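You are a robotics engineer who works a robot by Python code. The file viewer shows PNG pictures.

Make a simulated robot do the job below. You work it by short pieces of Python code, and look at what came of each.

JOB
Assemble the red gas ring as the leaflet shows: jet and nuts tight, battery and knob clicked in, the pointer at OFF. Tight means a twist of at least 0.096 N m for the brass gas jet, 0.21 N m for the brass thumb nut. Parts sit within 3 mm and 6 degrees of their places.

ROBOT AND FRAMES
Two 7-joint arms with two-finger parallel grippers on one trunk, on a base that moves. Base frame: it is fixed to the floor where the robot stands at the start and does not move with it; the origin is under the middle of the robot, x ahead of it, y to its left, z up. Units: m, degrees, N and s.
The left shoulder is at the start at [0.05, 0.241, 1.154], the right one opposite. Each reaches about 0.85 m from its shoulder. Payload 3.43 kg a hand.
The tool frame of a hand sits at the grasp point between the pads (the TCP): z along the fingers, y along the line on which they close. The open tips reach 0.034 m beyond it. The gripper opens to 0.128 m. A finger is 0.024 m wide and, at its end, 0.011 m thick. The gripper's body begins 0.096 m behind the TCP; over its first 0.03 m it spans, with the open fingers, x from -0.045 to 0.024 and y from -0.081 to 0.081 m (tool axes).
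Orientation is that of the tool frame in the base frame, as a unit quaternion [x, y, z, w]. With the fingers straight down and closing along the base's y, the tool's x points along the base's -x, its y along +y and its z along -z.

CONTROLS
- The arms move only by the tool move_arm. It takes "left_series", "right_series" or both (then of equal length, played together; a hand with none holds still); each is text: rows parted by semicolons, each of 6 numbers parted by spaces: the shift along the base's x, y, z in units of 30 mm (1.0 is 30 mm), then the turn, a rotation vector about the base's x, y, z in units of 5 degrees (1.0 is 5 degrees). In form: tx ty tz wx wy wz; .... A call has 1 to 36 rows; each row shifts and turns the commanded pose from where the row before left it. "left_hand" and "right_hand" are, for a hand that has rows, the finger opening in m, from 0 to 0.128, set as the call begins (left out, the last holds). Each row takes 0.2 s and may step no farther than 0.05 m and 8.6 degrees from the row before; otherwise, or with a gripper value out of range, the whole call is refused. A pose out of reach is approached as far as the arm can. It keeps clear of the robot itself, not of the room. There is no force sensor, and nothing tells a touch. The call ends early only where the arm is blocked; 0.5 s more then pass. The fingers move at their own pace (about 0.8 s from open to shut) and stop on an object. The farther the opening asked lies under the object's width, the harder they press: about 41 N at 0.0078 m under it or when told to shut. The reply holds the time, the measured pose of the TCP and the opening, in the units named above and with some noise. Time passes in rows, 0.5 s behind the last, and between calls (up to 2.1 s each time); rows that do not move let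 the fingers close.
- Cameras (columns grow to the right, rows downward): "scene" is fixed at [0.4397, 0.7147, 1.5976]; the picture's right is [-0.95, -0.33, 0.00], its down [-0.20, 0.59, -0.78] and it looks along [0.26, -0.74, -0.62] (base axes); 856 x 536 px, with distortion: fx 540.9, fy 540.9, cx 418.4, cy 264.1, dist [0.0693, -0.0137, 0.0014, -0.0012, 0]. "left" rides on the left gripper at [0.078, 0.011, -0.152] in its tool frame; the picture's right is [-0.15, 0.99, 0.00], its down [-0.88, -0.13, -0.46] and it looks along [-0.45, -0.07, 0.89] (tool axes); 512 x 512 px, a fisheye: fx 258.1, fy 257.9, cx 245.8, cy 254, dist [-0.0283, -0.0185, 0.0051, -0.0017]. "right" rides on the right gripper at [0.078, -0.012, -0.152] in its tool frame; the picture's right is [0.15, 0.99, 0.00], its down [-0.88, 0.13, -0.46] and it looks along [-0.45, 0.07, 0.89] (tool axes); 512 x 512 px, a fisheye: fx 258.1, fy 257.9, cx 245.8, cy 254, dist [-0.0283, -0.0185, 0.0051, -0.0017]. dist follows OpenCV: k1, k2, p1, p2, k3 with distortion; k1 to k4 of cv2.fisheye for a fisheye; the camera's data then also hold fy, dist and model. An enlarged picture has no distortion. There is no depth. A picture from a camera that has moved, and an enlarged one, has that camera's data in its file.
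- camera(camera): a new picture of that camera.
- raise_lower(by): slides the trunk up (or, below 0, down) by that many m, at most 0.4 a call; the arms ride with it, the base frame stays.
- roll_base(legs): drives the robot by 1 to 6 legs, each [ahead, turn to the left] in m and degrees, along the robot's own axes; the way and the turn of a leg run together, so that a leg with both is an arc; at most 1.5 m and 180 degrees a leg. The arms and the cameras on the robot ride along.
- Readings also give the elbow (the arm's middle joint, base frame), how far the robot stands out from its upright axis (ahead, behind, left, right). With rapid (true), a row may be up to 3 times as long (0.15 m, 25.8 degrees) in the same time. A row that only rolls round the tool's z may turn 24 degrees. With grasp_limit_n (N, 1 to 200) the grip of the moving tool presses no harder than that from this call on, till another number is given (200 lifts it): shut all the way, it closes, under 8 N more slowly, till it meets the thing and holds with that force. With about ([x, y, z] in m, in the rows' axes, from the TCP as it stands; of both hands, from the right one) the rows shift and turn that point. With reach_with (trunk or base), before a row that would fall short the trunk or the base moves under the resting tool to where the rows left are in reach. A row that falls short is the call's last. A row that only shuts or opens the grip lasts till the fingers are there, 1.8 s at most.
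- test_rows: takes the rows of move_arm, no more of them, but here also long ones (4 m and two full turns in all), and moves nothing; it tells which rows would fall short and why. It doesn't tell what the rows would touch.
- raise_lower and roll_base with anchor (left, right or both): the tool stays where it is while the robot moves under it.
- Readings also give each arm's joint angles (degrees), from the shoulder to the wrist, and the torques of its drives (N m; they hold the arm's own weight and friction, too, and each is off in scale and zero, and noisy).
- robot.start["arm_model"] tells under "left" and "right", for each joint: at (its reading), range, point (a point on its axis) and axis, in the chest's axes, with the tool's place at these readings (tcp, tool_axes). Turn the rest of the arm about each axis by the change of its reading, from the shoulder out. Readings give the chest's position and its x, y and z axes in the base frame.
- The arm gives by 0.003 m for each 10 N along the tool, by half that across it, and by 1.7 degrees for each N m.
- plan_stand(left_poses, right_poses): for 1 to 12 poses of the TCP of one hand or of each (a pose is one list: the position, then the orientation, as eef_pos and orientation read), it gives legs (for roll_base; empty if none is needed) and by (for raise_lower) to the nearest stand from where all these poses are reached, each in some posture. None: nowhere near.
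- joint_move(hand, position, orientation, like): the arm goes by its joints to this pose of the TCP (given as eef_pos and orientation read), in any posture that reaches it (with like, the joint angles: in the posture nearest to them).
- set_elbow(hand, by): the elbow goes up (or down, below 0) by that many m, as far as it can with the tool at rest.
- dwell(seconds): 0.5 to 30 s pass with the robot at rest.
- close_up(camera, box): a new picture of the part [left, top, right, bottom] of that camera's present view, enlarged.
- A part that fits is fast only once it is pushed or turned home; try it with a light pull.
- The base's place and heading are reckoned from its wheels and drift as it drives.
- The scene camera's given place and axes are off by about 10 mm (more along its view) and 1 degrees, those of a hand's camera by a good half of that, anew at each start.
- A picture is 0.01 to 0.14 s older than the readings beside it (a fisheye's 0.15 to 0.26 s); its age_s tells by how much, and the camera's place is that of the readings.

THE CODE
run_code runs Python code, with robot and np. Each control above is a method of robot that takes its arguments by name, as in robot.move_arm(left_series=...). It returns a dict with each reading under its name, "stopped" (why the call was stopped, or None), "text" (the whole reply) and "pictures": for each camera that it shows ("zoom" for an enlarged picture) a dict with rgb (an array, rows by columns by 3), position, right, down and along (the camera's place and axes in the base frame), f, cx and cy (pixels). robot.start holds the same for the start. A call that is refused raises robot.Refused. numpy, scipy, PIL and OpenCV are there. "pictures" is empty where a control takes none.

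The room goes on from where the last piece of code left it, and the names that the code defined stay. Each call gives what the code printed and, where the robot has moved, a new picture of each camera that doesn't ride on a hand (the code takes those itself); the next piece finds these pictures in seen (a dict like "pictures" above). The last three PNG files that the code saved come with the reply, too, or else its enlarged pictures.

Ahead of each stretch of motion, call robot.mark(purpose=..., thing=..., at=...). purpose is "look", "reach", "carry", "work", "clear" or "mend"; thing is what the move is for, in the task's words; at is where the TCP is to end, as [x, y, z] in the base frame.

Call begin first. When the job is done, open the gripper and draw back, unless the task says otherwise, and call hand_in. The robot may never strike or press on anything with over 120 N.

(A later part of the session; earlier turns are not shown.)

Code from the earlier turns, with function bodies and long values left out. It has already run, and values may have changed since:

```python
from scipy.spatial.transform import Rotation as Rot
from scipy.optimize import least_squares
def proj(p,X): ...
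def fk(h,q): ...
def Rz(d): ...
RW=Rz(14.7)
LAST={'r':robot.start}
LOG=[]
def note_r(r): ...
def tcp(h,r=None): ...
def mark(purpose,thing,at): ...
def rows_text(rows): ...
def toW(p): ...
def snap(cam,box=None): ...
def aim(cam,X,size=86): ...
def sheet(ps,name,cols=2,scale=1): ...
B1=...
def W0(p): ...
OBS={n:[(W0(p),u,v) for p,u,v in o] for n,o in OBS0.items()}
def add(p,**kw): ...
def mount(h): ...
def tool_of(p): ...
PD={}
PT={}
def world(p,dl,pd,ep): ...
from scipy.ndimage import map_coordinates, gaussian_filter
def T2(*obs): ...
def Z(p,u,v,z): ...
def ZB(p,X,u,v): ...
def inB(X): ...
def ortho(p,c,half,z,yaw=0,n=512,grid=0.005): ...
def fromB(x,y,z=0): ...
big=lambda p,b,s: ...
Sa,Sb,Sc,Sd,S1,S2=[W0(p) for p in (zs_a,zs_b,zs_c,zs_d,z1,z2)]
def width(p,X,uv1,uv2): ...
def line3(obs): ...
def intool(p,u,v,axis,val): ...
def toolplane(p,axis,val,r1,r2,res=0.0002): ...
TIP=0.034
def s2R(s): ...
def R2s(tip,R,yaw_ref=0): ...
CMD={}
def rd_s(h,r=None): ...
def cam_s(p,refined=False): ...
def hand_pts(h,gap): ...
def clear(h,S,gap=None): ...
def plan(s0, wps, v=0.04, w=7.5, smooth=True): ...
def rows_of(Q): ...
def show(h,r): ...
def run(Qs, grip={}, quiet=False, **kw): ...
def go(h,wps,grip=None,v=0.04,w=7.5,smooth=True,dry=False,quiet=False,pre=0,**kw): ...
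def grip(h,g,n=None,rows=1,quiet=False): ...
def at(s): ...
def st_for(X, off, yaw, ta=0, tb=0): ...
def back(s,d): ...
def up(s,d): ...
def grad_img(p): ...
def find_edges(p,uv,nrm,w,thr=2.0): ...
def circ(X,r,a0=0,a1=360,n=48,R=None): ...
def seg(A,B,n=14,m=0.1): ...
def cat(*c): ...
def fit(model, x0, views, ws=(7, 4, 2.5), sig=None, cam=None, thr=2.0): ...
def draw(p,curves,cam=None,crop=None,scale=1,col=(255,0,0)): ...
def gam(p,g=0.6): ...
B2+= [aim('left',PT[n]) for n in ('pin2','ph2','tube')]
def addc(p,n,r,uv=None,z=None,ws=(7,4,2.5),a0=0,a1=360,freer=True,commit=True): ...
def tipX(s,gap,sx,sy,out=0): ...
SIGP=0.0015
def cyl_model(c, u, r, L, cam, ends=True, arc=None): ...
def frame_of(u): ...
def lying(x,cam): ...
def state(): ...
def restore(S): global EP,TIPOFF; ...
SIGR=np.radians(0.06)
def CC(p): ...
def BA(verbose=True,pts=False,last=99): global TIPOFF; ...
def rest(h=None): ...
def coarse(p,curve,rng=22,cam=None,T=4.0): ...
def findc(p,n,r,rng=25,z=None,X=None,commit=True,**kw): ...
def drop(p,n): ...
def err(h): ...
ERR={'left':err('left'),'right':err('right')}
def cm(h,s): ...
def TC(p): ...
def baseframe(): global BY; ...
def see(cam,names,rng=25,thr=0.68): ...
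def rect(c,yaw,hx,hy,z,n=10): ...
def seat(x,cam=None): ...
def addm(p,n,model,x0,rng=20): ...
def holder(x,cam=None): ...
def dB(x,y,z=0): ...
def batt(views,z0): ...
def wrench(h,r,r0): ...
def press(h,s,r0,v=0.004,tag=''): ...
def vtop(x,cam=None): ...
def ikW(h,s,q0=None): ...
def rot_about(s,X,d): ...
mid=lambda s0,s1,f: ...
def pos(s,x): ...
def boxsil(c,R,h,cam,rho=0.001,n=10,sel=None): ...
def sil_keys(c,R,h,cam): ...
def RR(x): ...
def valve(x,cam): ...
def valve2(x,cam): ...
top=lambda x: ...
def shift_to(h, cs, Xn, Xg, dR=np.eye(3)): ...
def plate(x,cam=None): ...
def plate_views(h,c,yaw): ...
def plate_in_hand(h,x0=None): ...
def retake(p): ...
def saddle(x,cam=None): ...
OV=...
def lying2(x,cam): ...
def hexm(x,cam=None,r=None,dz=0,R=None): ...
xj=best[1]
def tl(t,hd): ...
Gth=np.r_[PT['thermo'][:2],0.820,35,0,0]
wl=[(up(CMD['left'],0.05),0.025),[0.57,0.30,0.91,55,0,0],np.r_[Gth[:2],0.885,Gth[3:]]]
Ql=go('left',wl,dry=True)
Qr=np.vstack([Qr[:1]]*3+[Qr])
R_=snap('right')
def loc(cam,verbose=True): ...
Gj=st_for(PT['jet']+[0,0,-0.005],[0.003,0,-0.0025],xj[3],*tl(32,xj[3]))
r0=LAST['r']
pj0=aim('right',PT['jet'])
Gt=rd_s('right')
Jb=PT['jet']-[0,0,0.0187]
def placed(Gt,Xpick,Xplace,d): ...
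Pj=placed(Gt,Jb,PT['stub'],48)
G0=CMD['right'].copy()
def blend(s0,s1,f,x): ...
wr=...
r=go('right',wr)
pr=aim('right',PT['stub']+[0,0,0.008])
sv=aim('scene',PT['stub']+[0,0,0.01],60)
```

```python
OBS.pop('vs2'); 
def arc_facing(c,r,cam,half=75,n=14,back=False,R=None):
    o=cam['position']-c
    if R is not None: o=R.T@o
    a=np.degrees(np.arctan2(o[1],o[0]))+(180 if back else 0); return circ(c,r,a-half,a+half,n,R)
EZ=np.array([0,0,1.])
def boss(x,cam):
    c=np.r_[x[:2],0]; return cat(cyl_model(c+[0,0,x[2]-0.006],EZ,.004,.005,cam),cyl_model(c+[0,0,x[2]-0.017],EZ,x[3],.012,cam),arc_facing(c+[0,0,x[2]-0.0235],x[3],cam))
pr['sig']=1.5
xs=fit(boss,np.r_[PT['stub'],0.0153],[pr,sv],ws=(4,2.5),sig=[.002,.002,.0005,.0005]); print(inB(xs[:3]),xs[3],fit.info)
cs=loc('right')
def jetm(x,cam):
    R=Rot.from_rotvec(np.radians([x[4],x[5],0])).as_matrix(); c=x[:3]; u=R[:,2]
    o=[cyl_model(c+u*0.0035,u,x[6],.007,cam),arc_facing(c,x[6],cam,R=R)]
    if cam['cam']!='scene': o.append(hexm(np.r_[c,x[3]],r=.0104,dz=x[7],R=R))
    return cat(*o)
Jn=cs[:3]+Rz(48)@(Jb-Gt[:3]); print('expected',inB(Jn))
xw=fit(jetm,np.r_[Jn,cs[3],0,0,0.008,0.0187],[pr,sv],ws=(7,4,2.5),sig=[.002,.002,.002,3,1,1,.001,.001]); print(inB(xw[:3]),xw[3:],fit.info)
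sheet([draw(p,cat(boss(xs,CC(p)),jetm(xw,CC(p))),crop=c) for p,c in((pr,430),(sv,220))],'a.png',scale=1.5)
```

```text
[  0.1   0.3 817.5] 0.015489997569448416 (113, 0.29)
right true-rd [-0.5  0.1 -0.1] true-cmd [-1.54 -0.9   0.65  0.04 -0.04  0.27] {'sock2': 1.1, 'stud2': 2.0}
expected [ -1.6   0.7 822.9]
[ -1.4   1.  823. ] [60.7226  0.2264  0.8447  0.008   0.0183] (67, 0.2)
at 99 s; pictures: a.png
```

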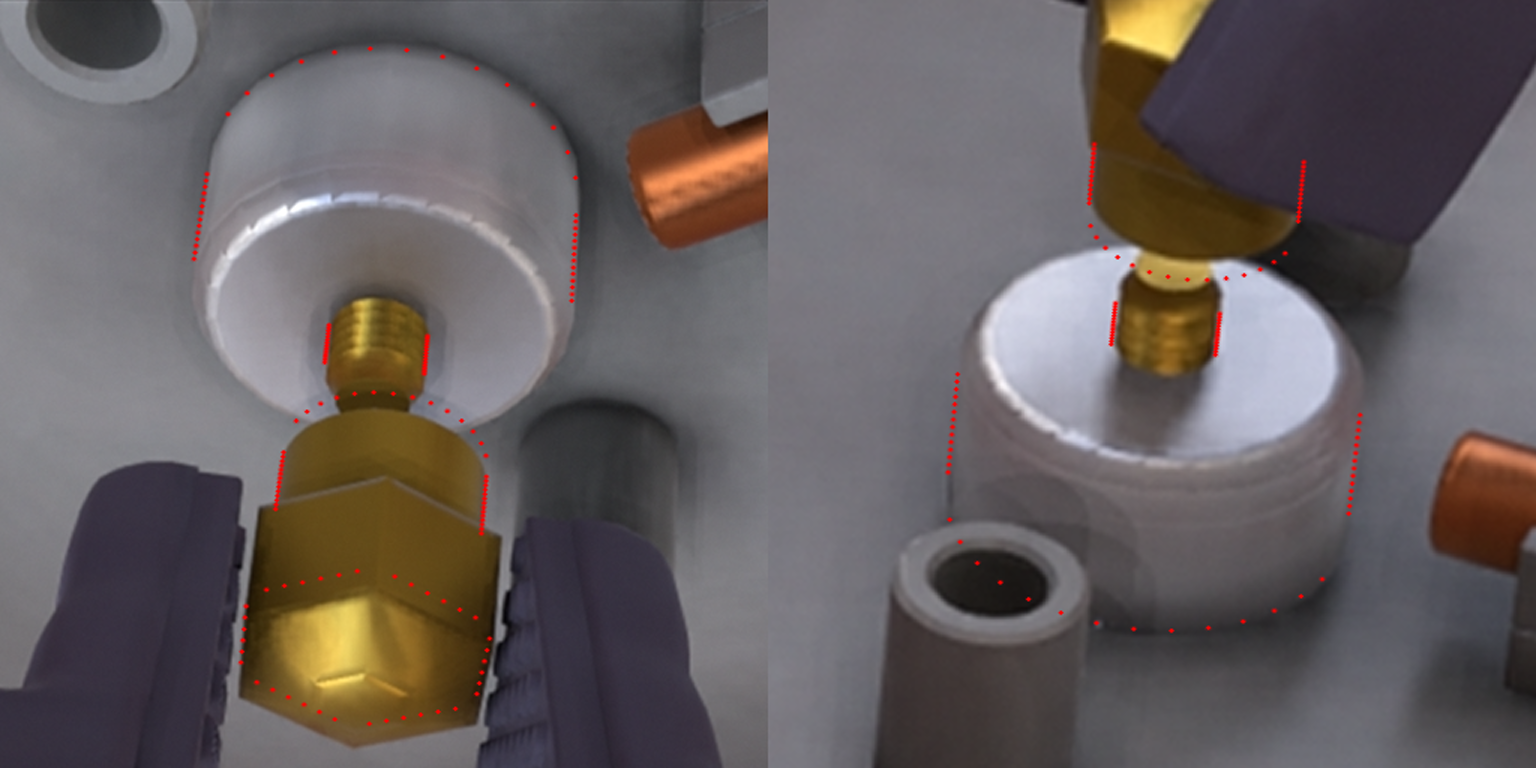

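```python
xw=fit(jetm,np.r_[Jn+[0,0,0.002],cs[3],0,0,0.008,0.0187],[pr,sv],ws=(7,4,2.5),sig=[.002,.002,.002,3,1,1,.001,.001]); print(inB(xw[:3]),xw[3:],fit.info)
sheet([draw(p,cat(boss(xs,CC(p)),jetm(xw,CC(p))),crop=c) for p,c in((pr,430),(sv,220))],'b.png',scale=1.5)
```

```text
[ -1.5   0.8 824.7] [61.4274 -1.155   0.8478  0.008   0.0185] (82, 0.16)
at 99 s; pictures: b.png
```

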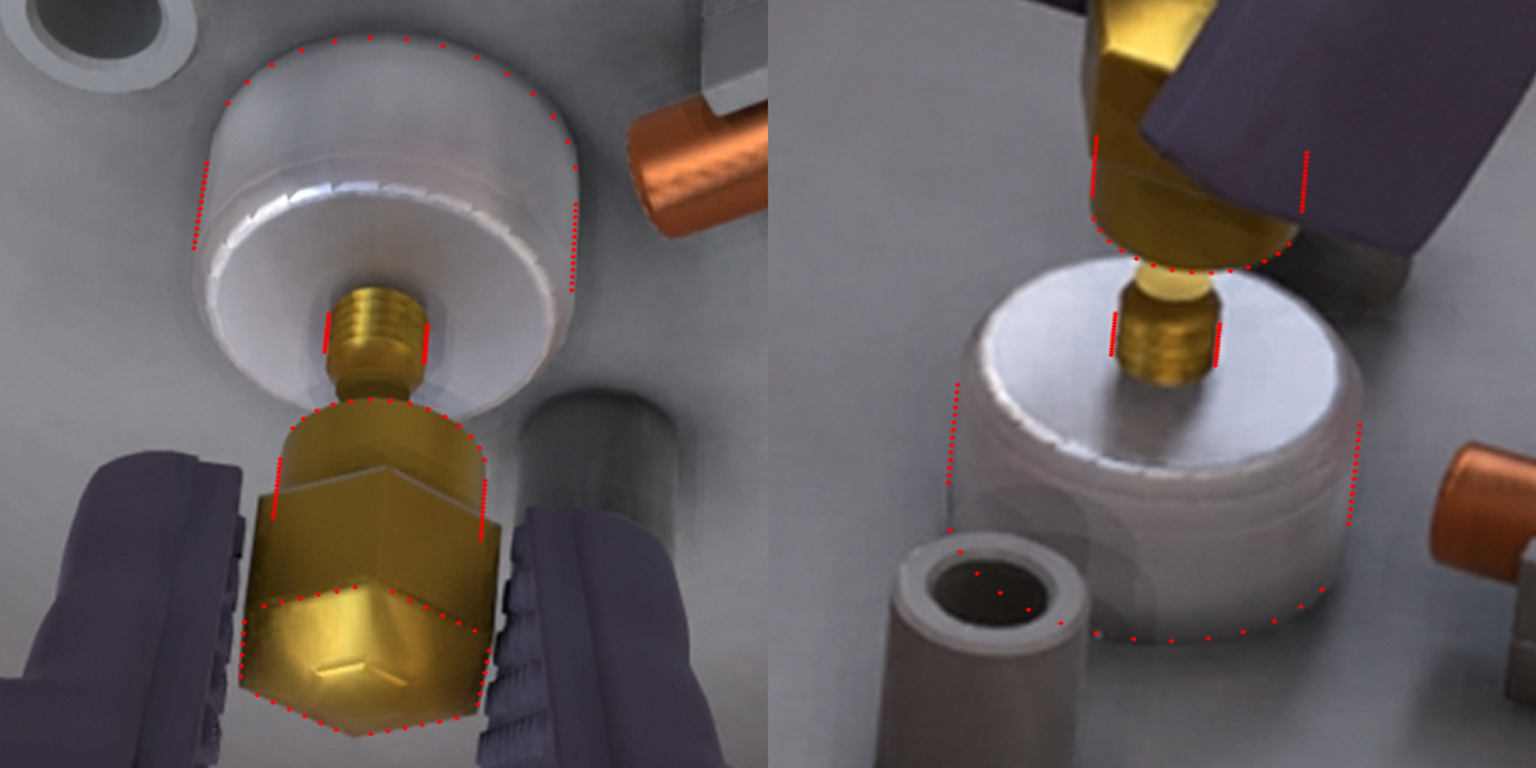

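```python
sA=shift_to('right',cs,xw[:3],np.r_[xs[:2],xs[2]+0.0015]); print(sA-CMD['right'])
JOFF=sA[:3]-np.r_[xs[:2],xs[2]+0.0015]     # command minus jet's bottom
r0=go('right',[sA],v=0.004,quiet=True); print(rd_s('right')-CMD['right'])
mark('work','gas jet',at(up(sA,-0.006)))
press('right',up(sA,-0.0035),r0,v=0.002); press('right',up(sA,-0.0065),r0,v=0.002); rest()
def look_jet(x0,cams_=('right','scene'),name='a.png'):
    see('right',['sock2','stud2','stud1','sock1']); OV.clear(); cs=loc('right')
    pr=aim('right',PT['stub']+[0,0,0.004]); sv=aim('scene',PT['stub']+[0,0,0.01],60)
    best=None
    for dz in(-0.002,0,0.002):
        x=fit(jetm,x0+np.r_[0,0,dz,np.zeros(5)],[pr,sv],ws=(6,4,2.5),sig=[.002,.002,.002,3,1,1,.0002,.0002]); sc=sum(coarse(p,jetm(x,CC(p)),0)[1] for p in(pr,sv))
        if best is None or sc>best[0]: best=(sc,x)
    x=best[1]; print('jet',inB(x[:3]),x[3:6],round(best[0],2))
    sheet([draw(p,jetm(x,CC(p)),crop=c) for p,c in((pr,430),(sv,220))],name); return x,cs
x0=xw.copy(); x0[:3]=np.r_[xs[:2],0.8145]
xw,cs=look_jet(x0)
```

```text
[ 0.0016 -0.0003 -0.0057 -0.      0.      0.    ]
[ 0.0007 -0.0008  0.0002  0.0411 -0.0053  0.1103]
 cmd z 0.8281 rd-cmd [-0.6  0.6  3.   0.1  0.2  0.3] F [-0.1  0.1 -3.8] gap 0.0196 t7 -0.18 None
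 cmd z 0.8251 rd-cmd [-0.5  0.7  5.8  0.1  0.2  0.5] F [  2.    2.6 -11.7] gap 0.0197 t7 -0.1 None
1.0 [10  5] sock2 278.5 283.7 r 4.37 (42, 0.09)
0.9 [8 4] stud2 318.6 290.5 r 2.97 (45, 0.06)
stud1 not seen 0.55
sock1 not seen 0.15
right true-rd [ 0.7 -1.4 -0.3] true-cmd [ 0.38 -0.68  5.52  0.15  0.27  0.53] {'sock2': 0.6, 'stud2': 0.2}
jet [  0.9   0.9 813. ] [62.4634  2.9849  0.3612] 0.55
at 101 s; pictures: scene, a.png
```

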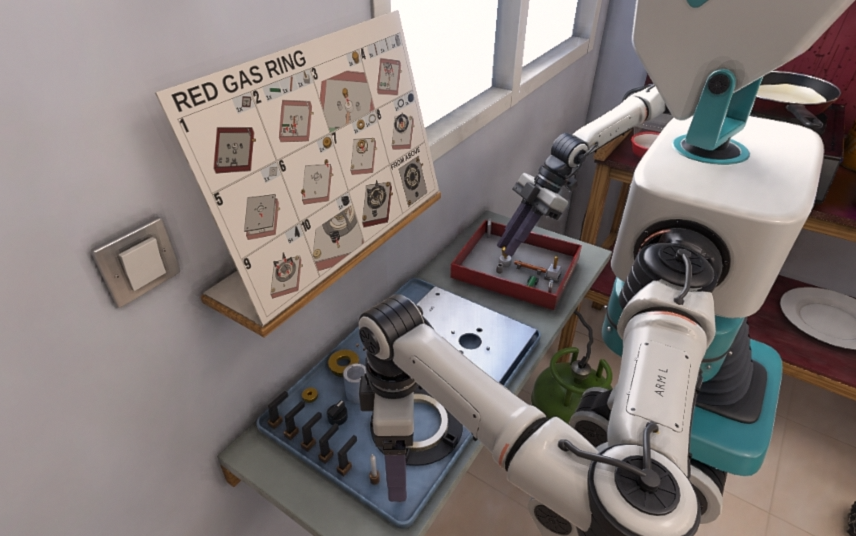

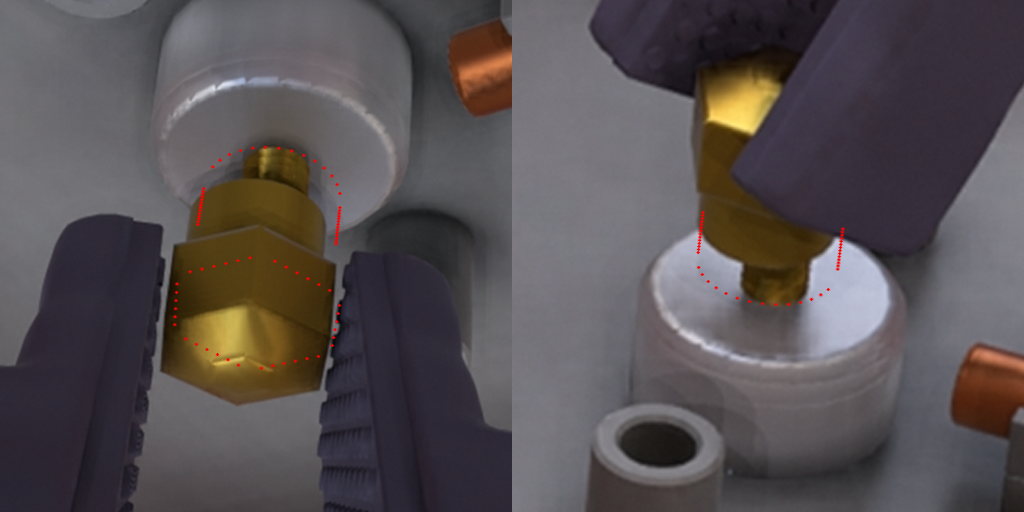

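```python
x0=xw.copy(); x0[:3]=np.r_[xs[:2],0.8178]; x0[3:6]=[61,0,0]
xw,cs=look_jet(x0,name='b.png')
pr=aim('right',PT['stub']+[0,0,0.004]); sv=aim('scene',PT['stub']+[0,0,0.01],60)
xs2=fit(boss,xs,[pr,sv],ws=(4,2.5),sig=[.002,.002,.0005,.0005]); print(inB(xs2[:3]),xs2[3],fit.info)
```

```text
0.99 [1 0] sock2 272.3 277.2 r 4.38 (40, 0.06)
0.9 [0 0] stud2 306.6 284.9 r 2.96 (47, 0.05)
stud1 not seen 0.54
sock1 not seen 0.17
right true-rd [ 0.8 -1.4 -0.3] true-cmd [ 0.43 -0.67  5.46  0.15  0.27  0.52] {'sock2': 0.4, 'stud2': 0.1}
jet [  0.7   2.  819.5] [62.9441 -0.0491  1.7593] 0.84
[  0.1   0.1 817.5] 0.015418186589818016 (102, 0.28)
at 101 s; pictures: b.png
```

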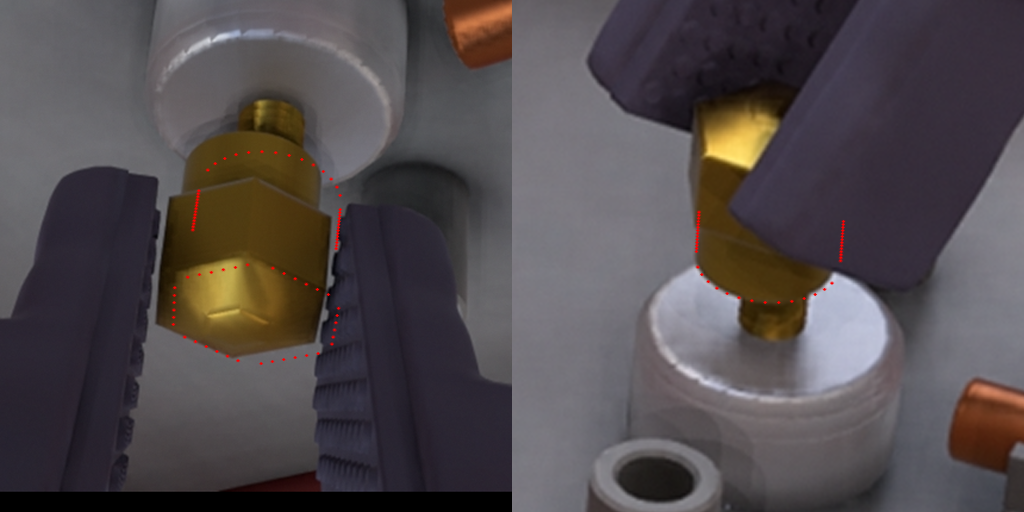

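```python
def scoremap(p,curve,rng,cam=None,T=4.0):
    c=(cam or CC)(p); P,Tn=curve; uv=proj(c,P); t=proj(c,P+Tn*1e-4)-uv; t/=np.linalg.norm(t,axis=1)[:,None]; n=np.stack([-t[:,1],t[:,0]],1)
    if 'gx' not in p:
        g=gaussian_filter(np.asarray(p['rgb'],float),(1.1,1.1,0)); p['gy'],p['gx']=np.gradient(g,axis=(0,1))
    H,Wd=p['gx'].shape[:2]; s=np.arange(-rng,rng+1); sc=np.zeros((len(s),len(s)))
    for (u,v),nn in zip(uv,n):
        U=np.round(u).astype(int)+s; V=np.round(v).astype(int)+s; okk=((V>=0)&(V<H))[:,None]&((U>=0)&(U<Wd))[None,:]
        ix=np.ix_(V.clip(0,H-1),U.clip(0,Wd-1)); gx=p['gx'][ix];gy=p['gy'][ix]
        gn=np.linalg.norm(gx*nn[0]+gy*nn[1],axis=-1); gt=np.linalg.norm(-gx*nn[1]+gy*nn[0],axis=-1)
        sc+=np.tanh(np.maximum(gn-1.5*gt,0)/T)*okk
    return gaussian_filter(sc,1.0)/len(uv)
def search3(model,x0,views,rng=(0.004,0.004,0.004),step=0.0002,cam=None,T=4.0):
    x0=np.array(x0,float); G=np.stack(np.meshgrid(*[np.arange(-r,r+1e-9,step) for r in rng],indexing='ij'),-1).reshape(-1,3); tot=np.zeros(len(G))
    for p in views:
        c=(cam or CC)(p); cv=model(x0,c); m=cv[0].mean(0); d=proj(c,m+G)-proj(c,m); R_=int(np.abs(d).max())+2
        sm=scoremap(p,cv,R_,cam,T); tot+=map_coordinates(sm,[d[:,1]+R_,d[:,0]+R_],order=1)
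    k=tot.argmax(); x=x0.copy(); x[:3]+=G[k]; search3.score=round(tot[k]/len(views),2); return x
x0=np.r_[xs[:2],0.8178,61.4,0,0,0.008,0.0185]
x=search3(jetm,x0,[pr,sv]); xw=fit(jetm,x,[pr,sv],ws=(3,2),sig=[.002,.002,.002,3,1,1,.0002,.0002]); print(search3.score,inB(xw[:3]),xw[3:6],fit.info)
print('in hand', Rz(-cs[3])@(xw[:3]-cs[:3]))
sheet([draw(p,cat(boss(xs2,CC(p)),jetm(xw,CC(p))),crop=c) for p,c in((pr,430),(sv,220))],'a.png',scale=1.5)
for r in LOG[-9:]:
    t,R,P,A=fk('right',r['right_joint angles']); Rc=np.array(r['chest axes']).T
    print(r['time'],rd_s('right',r),RW@(Rc@(t+TIP*R[:,2])+r['chest position']),r['right_joint angles'],r['chest position'])
```

```text
0.61 [  1.9  -0.2 817.7] [61.5818  0.3097  0.0828] (77, 0.12)
in hand [-0.0039 -0.0001 -0.0129]
92.9 [ 0.7876  0.0768  0.7998 12.1963 31.1366  6.6096] [0.7866 0.0775 0.7971] [79.6, -5.6, -100.4, 75.8, -130.0, 71.0, -99.2] [0.2212, -0.1178, 1.148]
94.3 [ 0.7876  0.0768  0.7996 12.1963 31.1366  6.6096] [0.7872 0.077  0.7971] [79.6, -5.6, -100.4, 75.7, -130.0, 71.0, -99.2] [0.2212, -0.1179, 1.148]
94.8 [ 0.7876  0.0768  0.7996 12.1963 31.1366  6.6096] [0.7872 0.077  0.7971] [79.6, -5.6, -100.4, 75.7, -130.0, 71.0, -99.2] [0.2212, -0.1179, 1.148]
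98.1 [ 0.6668 -0.1781  0.8382 59.7196 16.0632 27.7921] [ 0.6661 -0.1767  0.8373] [87.5, 62.9, -104.8, 127.3, -106.7, 45.4, -170.1] [0.2212, -0.1179, 1.148]
98.6 [ 0.6669 -0.178   0.8381 60.0956 15.9683 27.8383] [ 0.6662 -0.1769  0.8375] [87.6, 62.9, -104.8, 127.1, -106.1, 45.4, -171.0] [0.2212, -0.1179, 1.148]
99.5 [ 0.6701 -0.178   0.8318 60.0956 15.9683 27.8383] [ 0.6694 -0.179   0.8315] [86.9, 62.7, -105.1, 126.1, -106.4, 44.7, -171.7] [0.2212, -0.1179, 1.148]
100.2 [ 0.6688 -0.1766  0.8311 60.1416 16.1506 28.0016] [ 0.6692 -0.1779  0.8307] [86.6, 62.6, -105.1, 126.1, -106.9, 44.4, -171.5] [0.2208, -0.1178, 1.1481]
100.8 [ 0.6689 -0.1765  0.8309 60.1877 16.1716 28.1896] [ 0.6691 -0.1772  0.8312] [86.4, 62.7, -105.1, 126.0, -106.9, 44.1, -171.7] [0.2205, -0.1169, 1.1492]
101.3 [ 0.669  -0.1764  0.8309 60.1877 16.1716 28.1896] [ 0.6697 -0.1764  0.8321] [86.4, 62.7, -105.0, 126.0, -106.9, 44.0, -171.7] [0.2205, -0.1168, 1.1491]
at 101 s; pictures: a.png
```

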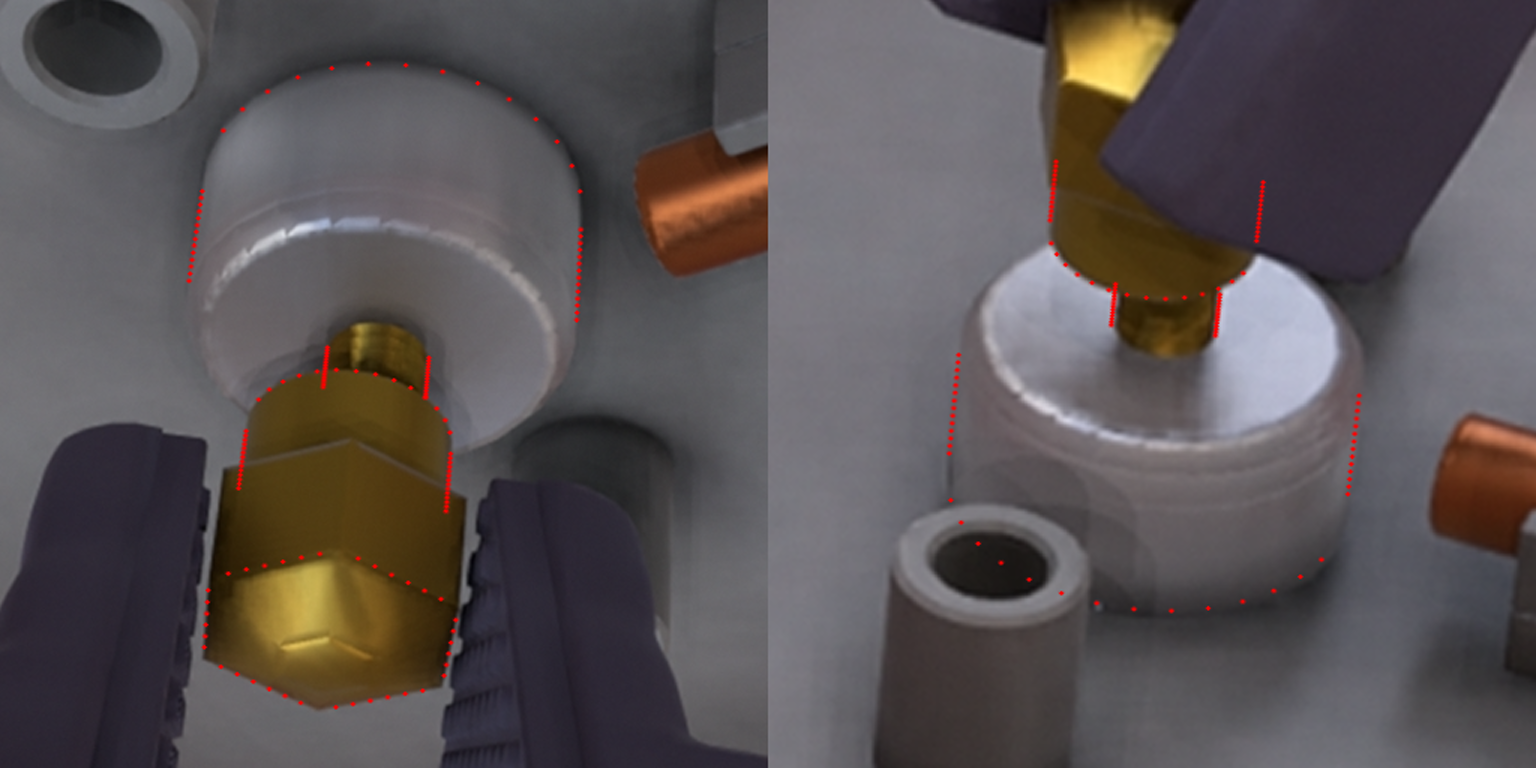

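```python
def look_jet(z0,yaw,name='a.png',lm=('sock2','stud2','stud1','sock1')):
    rest(); see('right',lm); OV.clear(); cs=loc('right')
    pr=aim('right',PT['stub']+[0,0,0.004]); sv=aim('scene',PT['stub']+[0,0,0.01],60)
    x=search3(jetm,np.r_[xs[:2],z0,yaw,0,0,0.008,0.0185],[pr,sv]); x=fit(jetm,x,[pr,sv],ws=(3,2),sig=[.002,.002,.002,3,1,1,.0002,.0002])
    print('jet',search3.score,inB(x[:3]),x[3:6],fit.info,'in hand',np.round(1000*Rz(-cs[3])@(x[:3]-cs[:3]),1))
    sheet([draw(p,jetm(x,CC(p)),crop=c) for p,c in((pr,430),(sv,220))],name); return x,cs
s1=up(CMD['right'],0.0045); s2=s1+dB(-1.8,0.3)
r=go('right',[(s1,0.005),(s2,0.001)],smooth=False,quiet=True); print(wrench('right',r,r0))
xw,cs=look_jet(0.8165,61.5)
```

```text
[-0.4 -0.5 -0.4]
0.99 [5 2] sock2 275.0 282.3 r 4.35 (42, 0.06)
0.9 [6 1] stud2 314.1 284.4 r 2.96 (42, 0.04)
stud1 not seen 0.54
sock1 not seen 0.21
right true-rd [ 0.2 -0.8  0. ] true-cmd [ 0.17 -0.96 -0.01  0.13 -0.02  0.39] {'sock2': 0.2, 'stud2': 0.5}
jet 0.61 [ -0.4  -0.2 816.9] [61.6002  0.1978  0.3583] (73, 0.14) in hand [ -4.1  -0.1 -12.7]
at 103 s; pictures: scene, a.png
```

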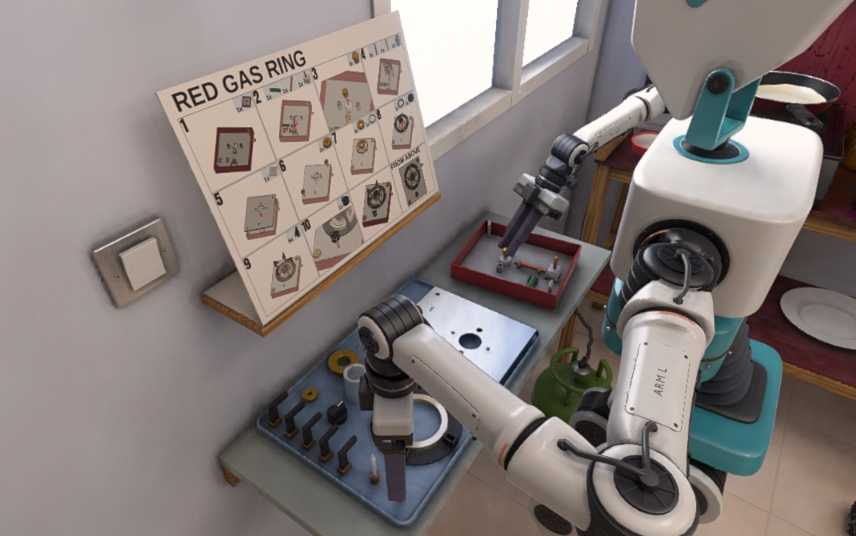

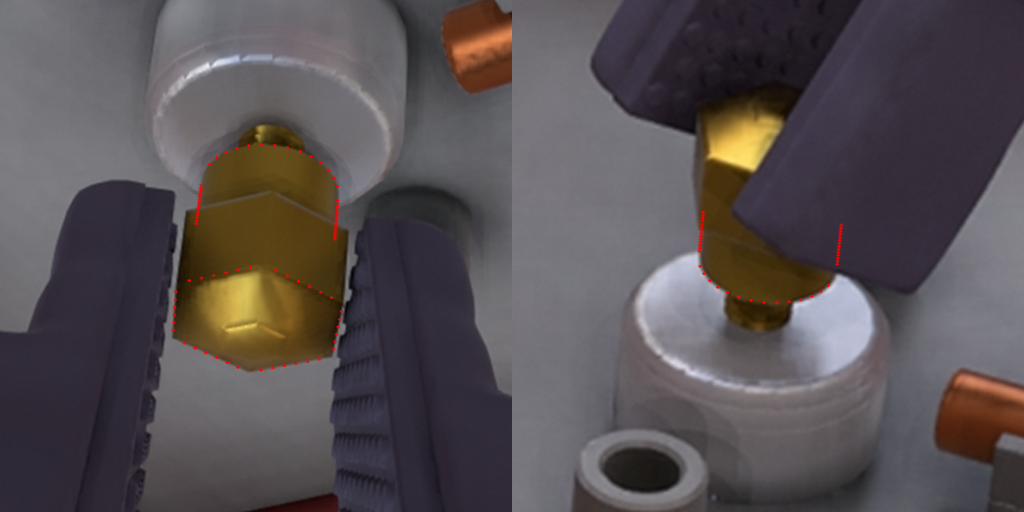

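```python
sB=CMD['right']+dB(0.4,0.4,-4.5)
press('right',sB,r0,v=0.0015)
xw,cs=look_jet(0.8145,61.5,'b.png')
```

```text
cmd z 0.8251 rd-cmd [ 0.  -0.8  2.5  0.  -0.   0.1] F [-0.6  1.7 -2.8] gap 0.0196 t7 -0.14 None
0.99 [-1  6] sock2 267.4 283.9 r 4.39 (39, 0.06)
0.92 [-2  5] stud2 306.4 285.4 r 3.0 (45, 0.07)
stud1 not seen 0.59
sock1 not seen 0.13
right true-rd [ 0.  -0.4 -0.9] true-cmd [ 0.14 -1.23  1.53  0.01  0.19  0.08] {'sock2': 0.3, 'stud2': 0.5}
jet 0.63 [  0.   -0.  813.8] [61.3987  0.094  -0.0025] (73, 0.15) in hand [ -3.9  -0.1 -12.8]
at 104 s; pictures: scene, b.png
```

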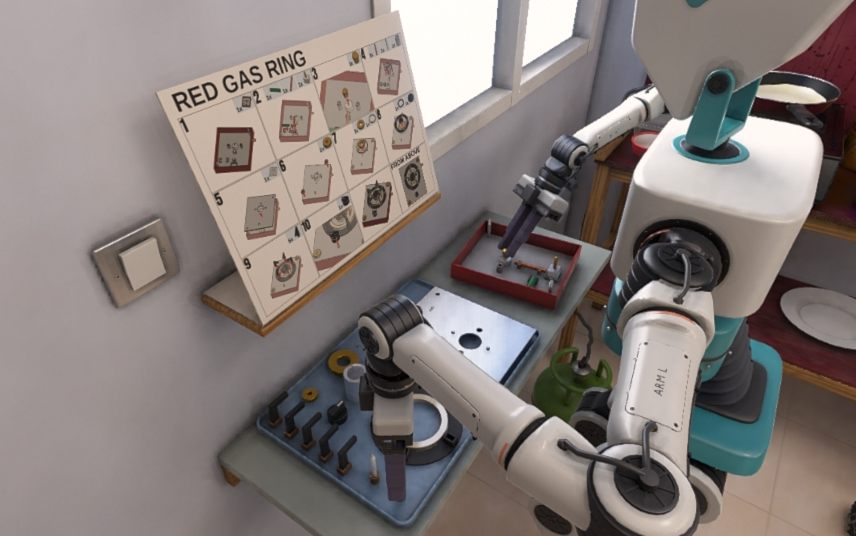

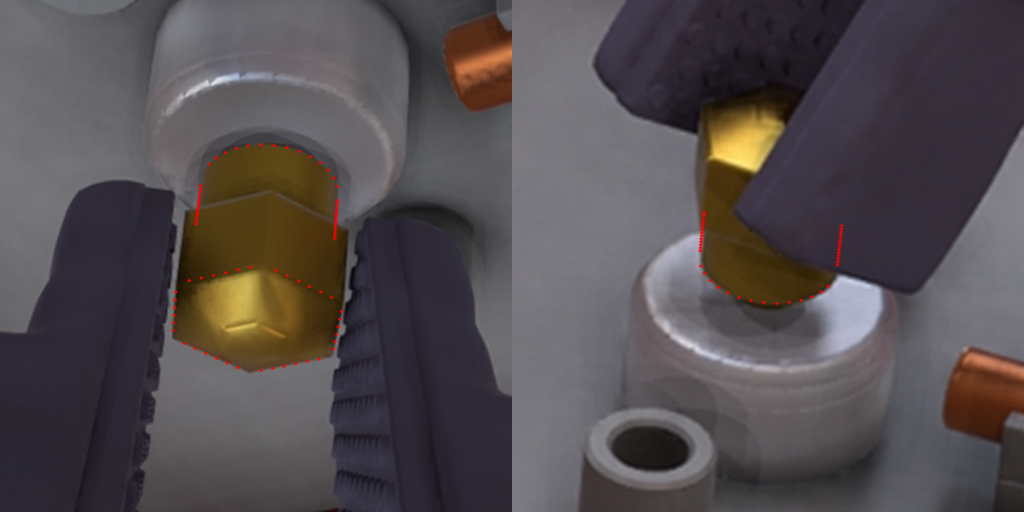

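```python
def turn_path(h,axis,d,dz=0,w=7.0):
    n=int(np.ceil(abs(d)/w)); f=np.linspace(0,1,n+1); f=np.r_[0,0,f,1,1]; f=0.2*f[:-2]+0.6*f[1:-1]+0.2*f[2:]
    return np.array([up(rot_about(CMD[h],axis,d*k),dz*k) for k in f])
axis=CMD['right'][:3]+(xw[:3]-cs[:3])
Q=turn_path('right',axis,-100,-0.0005); print(clear('right',Q),robot.test_rows(right_series=rows_text(rows_of(Q)))['text'])
r=run({'right':Q})
xw,cs=look_jet(0.8135,61.5-100)
```

```text
{'table': 39} every row is in reach
right t 107.9 stopped None 
 cmd [  0.6691  -0.1826   0.8246 -39.9455  24.533  -20.5459] 
 rd  [  0.6699  -0.1845   0.8281 -40.2446  24.6647 -20.9534] gap 0.0196 
 q [84.2, 20.9, -102.7, 118.9, -122.4, 105.1, -39.8] tq [10.49, -0.75, 5.24, 1.55, -0.22, -0.41, -0.01] elbow [ 0.5952 -0.3835  1.1126] chest z 1.147
sock2 not seen 0.51
0.77 [-6 10] stud2 254.6 252.1 r 2.97 (38, 0.09)
0.91 [-3 12] stud1 420.0 141.2 r 3.02 (43, 0.05)
0.98 [-9 13] sock1 230.7 289.8 r 4.41 (44, 0.06)
right true-rd [-0.7  0.7 -1.3] true-cmd [-0.03 -1.04  1.99 -0.19  0.16 -0.31] {'stud1': 0.5, 'sock1': 0.4, 'stud2': 1.5}
jet 0.61 [ -0.3   0.4 813.9] [-38.2645   0.0526  -0.0882] (84, 0.09) in hand [ -4.2  -0.1 -12.7]
at 108 s; pictures: scene, a.png
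```

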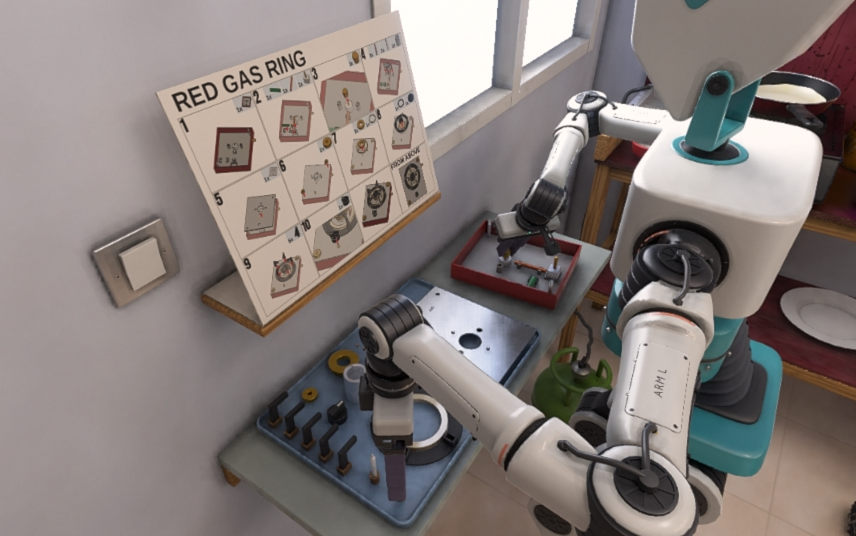

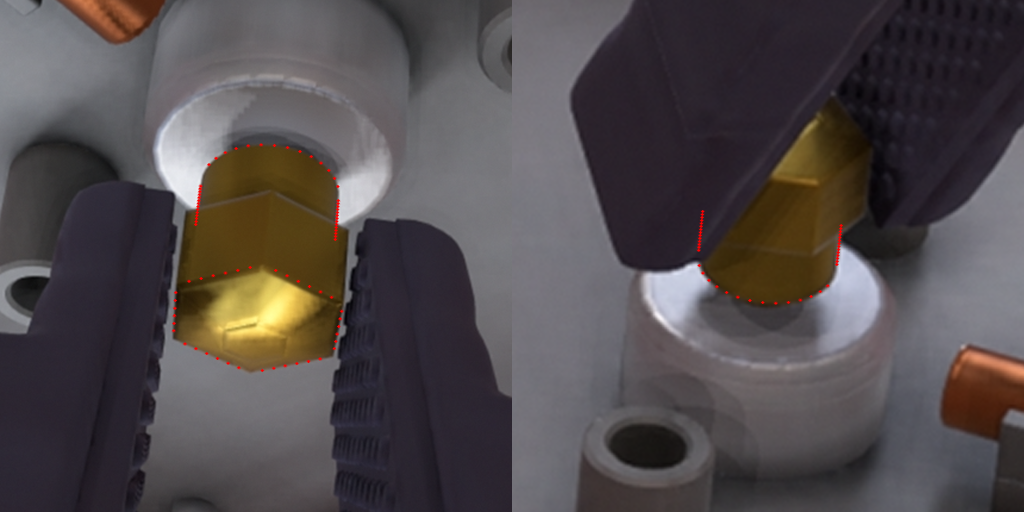

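```python
def regrip_path(h,axis,yaw1,z1,w=8.0,lift=0.0):
    s0=CMD[h].copy(); t0=np.hypot(*s0[4:6]); d0=Rz(-s0[3])@np.r_[s0[:2]-axis[:2],0]
    n=int(np.ceil(np.hypot(yaw1-s0[3],t0)/w)); f=np.linspace(0,1,n+1); f=np.r_[0,0,f,1,1]; f=0.2*f[:-2]+0.6*f[1:-1]+0.2*f[2:]
    Q=[]
    for k in f:
        yaw=s0[3]+(yaw1-s0[3])*k; Q.append(np.r_[axis[:2]+(Rz(yaw)@d0)[:2]*(1-k),s0[2]+(z1-s0[2])*k+lift*np.sin(np.pi*k),yaw,tl(t0*(1-k),yaw)])
    Q=np.array(Q); Q[0]=s0; return Q
go('right',[up(CMD['right'],0.002)],smooth=False,grip=0.032,quiet=True)
axis=np.r_[xs[:2]-[0.0003,-0.0009],0]
Q=regrip_path('right',axis,52,0.8215,lift=0.002); print(robot.test_rows(right_series=rows_text(rows_of(Q)))['text'])
r=run({'right':Q})
xw,cs=look_jet(0.8138,61.5-100+60,lm=('sock2','stud2','stud1','sock1')); print(inB(cs[:3]),cs)
print(robot.test_rows(right_series='; '.join(['0 0 -0.004 0 0 -4.6']*14))['text'])
```

```text
every row is in reach
right t 112.4 stopped None 
 cmd [ 0.6659 -0.1801  0.8215 52.      0.      0.    ] 
 rd  [ 0.6675 -0.1805  0.8229 51.7873 -0.0628  0.0958] gap 0.0315 
 q [95.5, 35.1, -106.3, 108.3, -89.6, 76.0, -158.3] tq [12.1, 0.32, 6.35, -0.71, -0.05, 0.07, -0.17] elbow [ 0.5662 -0.4549  1.165 ] chest z 1.1454
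0.99 [-4 -1] sock2 265.1 273.4 r 4.6 (24, 0.11)
0.99 [-3  0] stud2 307.0 279.6 r 2.99 (47, 0.06)
0.74 [-5  3] stud1 189.6 276.6 r 2.96 (42, 0.09)
sock1 not seen 0.25
right true-rd [-0.6  0.2  0. ] true-cmd [ 0.79 -0.11  1.45 -0.16 -0.04  0.29] {'stud1': 1.8, 'sock2': 0.8, 'stud2': 0.2}
jet 0.5 [ -0.1   0.1 813.6] [21.0638  0.5256 -0.1246] (59, 0.21) in hand [-1.1 -0.1 -9.4]
[  0.7   1.  822.9] [ 0.6667 -0.1803  0.8229 51.8351 -0.0363  0.285 ]
every row is in reach
at 113 s; pictures: scene, a.png
```

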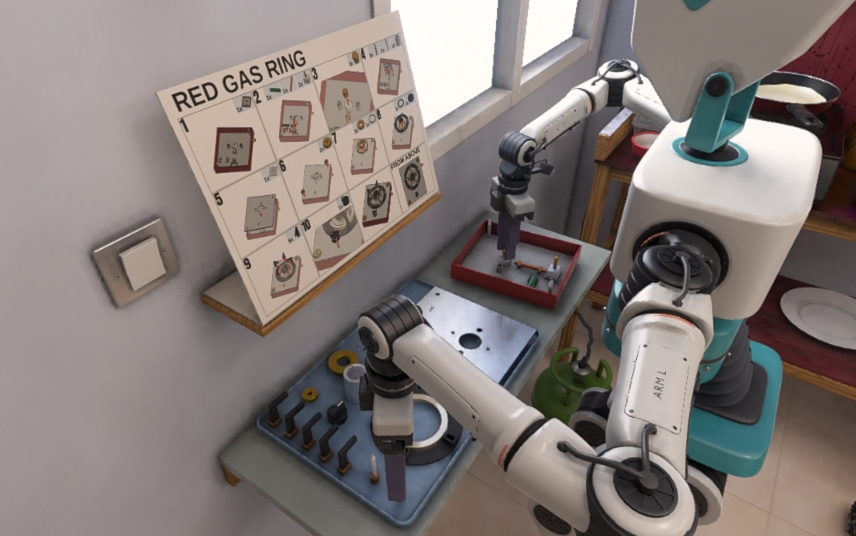

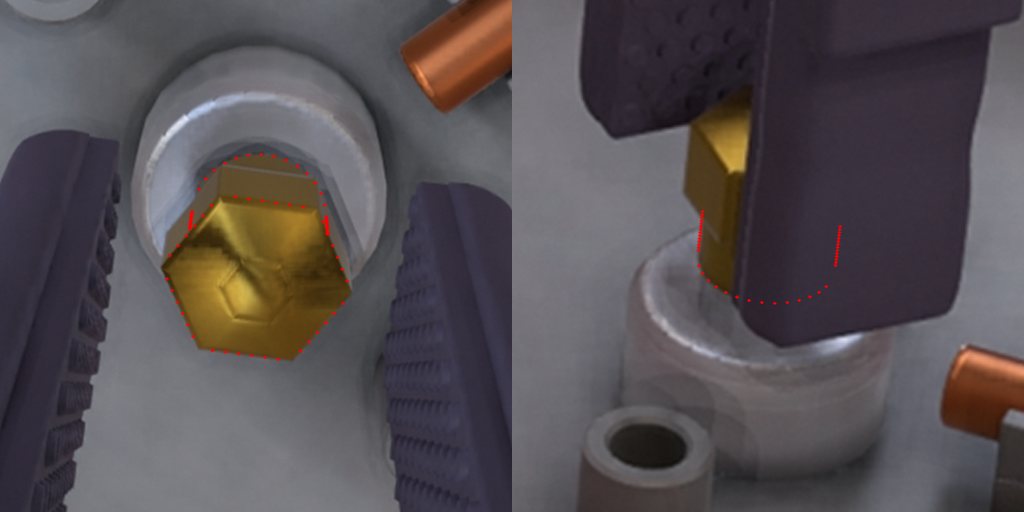

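```python
def roll(h,d,dz=0,step=21.0,g=None,pre=0,**kw):
    n=int(np.ceil(abs(d)/step)); f=np.linspace(0,1,n+1); f=np.r_[0,0,f,1,1]; f=0.2*f[:-2]+0.6*f[1:-1]+0.2*f[2:]
    f=np.r_[np.zeros(pre),f]
    Q=np.array([CMD[h]+[0,0,dz*k,d*k,0,0] for k in f]); return run({h:Q},{h:g},quiet=True,**kw)
def t7(h,n=3):
    v=[LAST['r'][h+'_joint torques'][6]]
    for i in range(n-1): v.append(rest()[h+'_joint torques'][6])
    return round(float(np.mean(v)),3)
go('right',[CMD['right']+dB(-0.7,-1.0)+[0,0,0,3,0,0]],smooth=False,quiet=True)
r0=grip('right',0.0,n=12); T0=t7('right'); print('t7 rest',T0)
go('right',[up(CMD['right'],-0.001)],smooth=False,quiet=True)
r=roll('right',-320,-0.001); show('right',r); print(t7('right'),wrench('right',r,r0))
xw,cs=look_jet(0.8125,21-320); print(inB(cs[:3]))
```

```text
right t 114.7 stopped None 
 cmd [ 0.6653 -0.1812  0.8215 55.      0.      0.    ] 
 rd  [ 0.6653 -0.1815  0.822  54.9403 -0.0654  0.0941] gap 0.0203 
 q [95.5, 35.5, -106.3, 108.8, -89.9, 76.0, -161.1] tq [12.64, -0.19, 6.09, -0.29, 0.01, 0.01, -0.16] elbow [ 0.5667 -0.4572  1.1637] chest z 1.1454
t7 rest -0.113
right t 120.1 stopped None 
 cmd [   0.6653   -0.1812    0.8195 -265.        0.        0.    ] 
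 rd  [   0.6665   -0.1808    0.8221 -265.6009   -0.0664   -0.0933] gap 0.0203 
 q [92.4, 35.5, -104.0, 108.2, -92.1, 77.5, 159.3] tq [10.6, -0.61, 5.54, -0.13, 0.21, -0.18, -0.07] elbow [ 0.565  -0.4574  1.158 ] chest z 1.151
-0.097 [-0.5  1.  -3.4]
1.0 [-1  9] sock2 252.6 285.0 r 4.37 (46, 0.05)
1.0 [-1  7] stud2 313.0 330.6 r 3.01 (43, 0.06)
stud1 not seen 0.51
1.0 [0 9] sock1 259.3 259.8 r 4.38 (42, 0.06)
right true-rd [-0.4 -1.3 -0.6] true-cmd [ 0.84 -0.98  1.88 -0.38 -0.08 -0.04] {'sock1': 0.5, 'sock2': 0.4, 'stud2': 0.2}
jet 0.68 [  0.    0.2 812.3] [-298.748     1.1125    0.2543] (68, 0.28) in hand [ 1.1 -0.1 -9.1]
[ -0.1  -0.9 821.4]
at 122 s; pictures: scene, a.png
```

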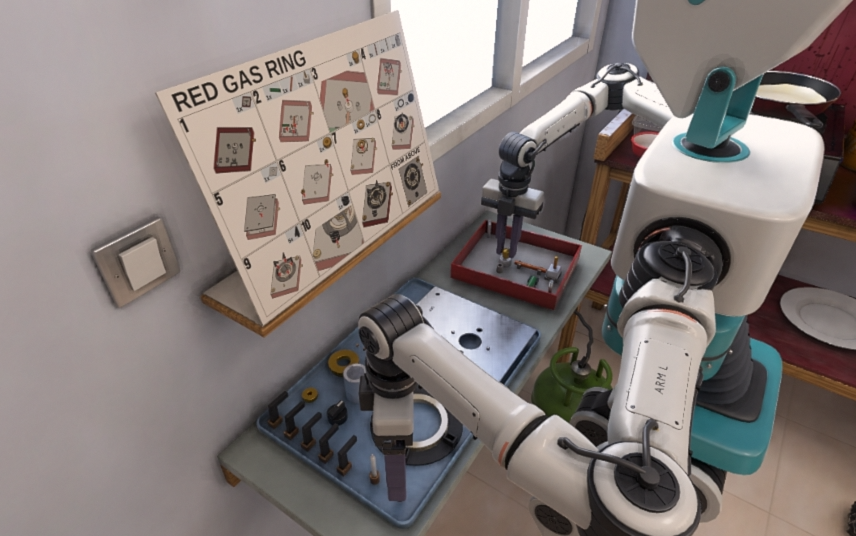

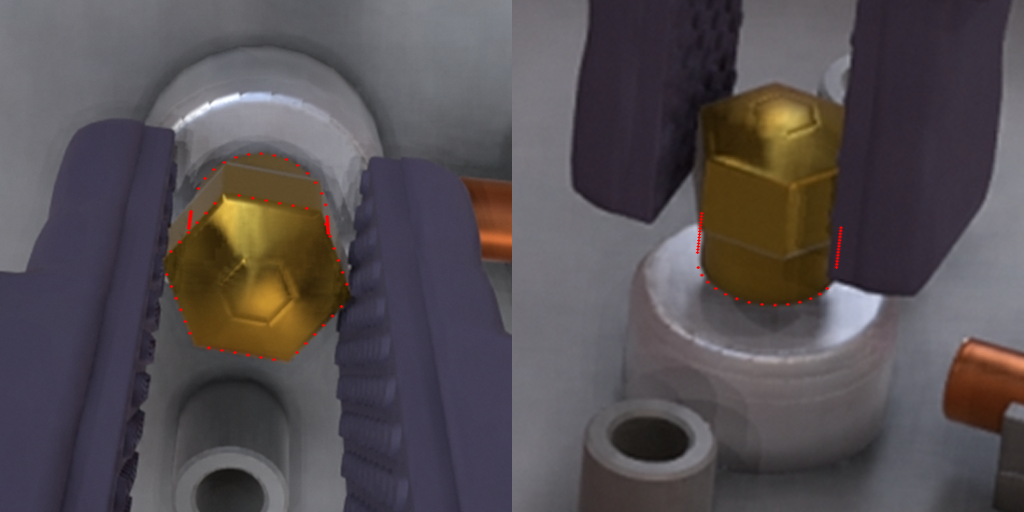

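```python
def stroke(h,n,opening,back=320,fwd=320,dz=-0.0013,relax=0.001):
    t=LAST['r']['time']
    roll(h,back,relax,g=opening,pre=1)
    r0=grip(h,0.0,n=n,quiet=True)
    r=roll(h,-fwd,dz-relax)
    print('t',round(r['time']-t,1),'gap',r[h+'_finger_gap'],'t7',r0[h+'_joint torques'][6],'->',t7(h,2),'F',wrench(h,r,r0),'yaw err',round(rd_s(h)[3]-CMD[h][3],2),r['stopped'])
    return r
stroke('right',12,0.030,relax=0.0015)
xw,cs=look_jet(0.811,21-640); print(inB(cs[:3]))
```

```text
t 9.5 gap 0.02 t7 -0.11 -> -0.045 F [ 0.4 -0.5 -1.9] yaw err -0.44 None
1.0 [3 1] sock2 259.7 273.6 r 4.37 (44, 0.05)
1.0 [2 0] stud2 317.1 321.0 r 3.01 (41, 0.07)
stud1 not seen 0.21
1.0 [3 2] sock1 259.7 250.9 r 4.39 (40, 0.05)
right true-rd [ 0.3  0.1 -0.3] true-cmd [ 0.87 -0.79  1.84 -0.39  0.08  0.04] {'sock1': 0.4, 'sock2': 0.1, 'stud2': 0.5}
jet 0.56 [  0.1   1.8 806.4] [-617.8679    0.2287   -1.1637] (52, 0.31) in hand [  2.5  -0.1 -13.7]
[ -0.   -0.7 820. ]
at 132 s; pictures: scene, a.png
```

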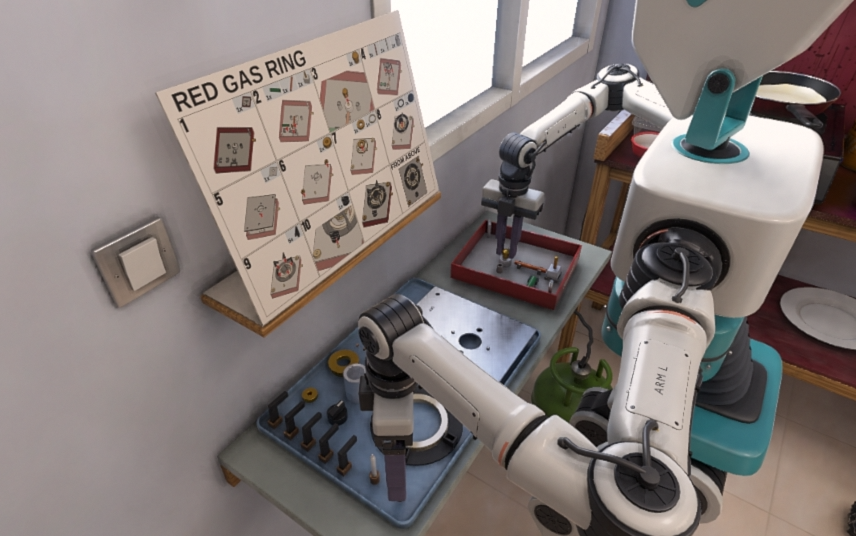

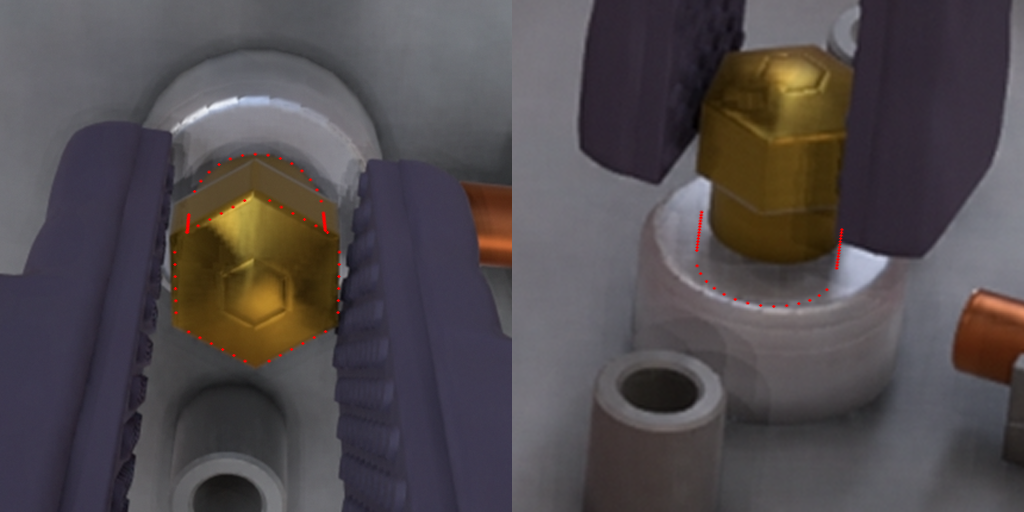

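```python
def look_jet2(z0,yaw0,name='a.png'):
    see('right',('sock2','stud2','sock1')); OV.clear(); cs=loc('right',False)
    pr=aim('right',PT['stub']+[0,0,0.004]); sv=aim('scene',PT['stub']+[0,0,0.01],60); best=None
    for dy in range(-30,30,5):
        x=search3(jetm,np.r_[xs[:2],z0,yaw0+dy,0,0,0.008,0.0185],[pr,sv],rng=(.0004,.0004,.0014))
        if best is None or search3.score>best[0]: best=(search3.score,x)
    x=fit(jetm,best[1],[pr,sv],ws=(3,2),sig=[.0003,.0003,.002,3,.1,.1,.0002,.0002])
    print('jet',best[0],inB(x[:3]),'yaw',round(x[3],1),'tip',inB(cs[:3]))
    sheet([draw(p,jetm(x,CC(p)),crop=c) for p,c in((pr,430),(sv,220))],name); return x,cs
stroke('right',12,0.030,relax=0.0015)
xw,cs=look_jet2(0.8097,21-960)
```

```text
t 9.8 gap 0.0201 t7 -0.1 -> -0.055 F [ 0.6  0.2 -4.7] yaw err -0.44 None
1.0 [6 7] sock2 259.6 281.2 r 4.37 (47, 0.05)
1.0 [5 5] stud2 324.1 327.3 r 3.01 (40, 0.08)
1.0 [4 7] sock1 265.4 260.3 r 4.38 (43, 0.06)
jet 0.63 [  0.2   0.  810.2] yaw -935.3 tip [ -0.   -0.6 818.7]
at 142 s; pictures: scene, a.png
```

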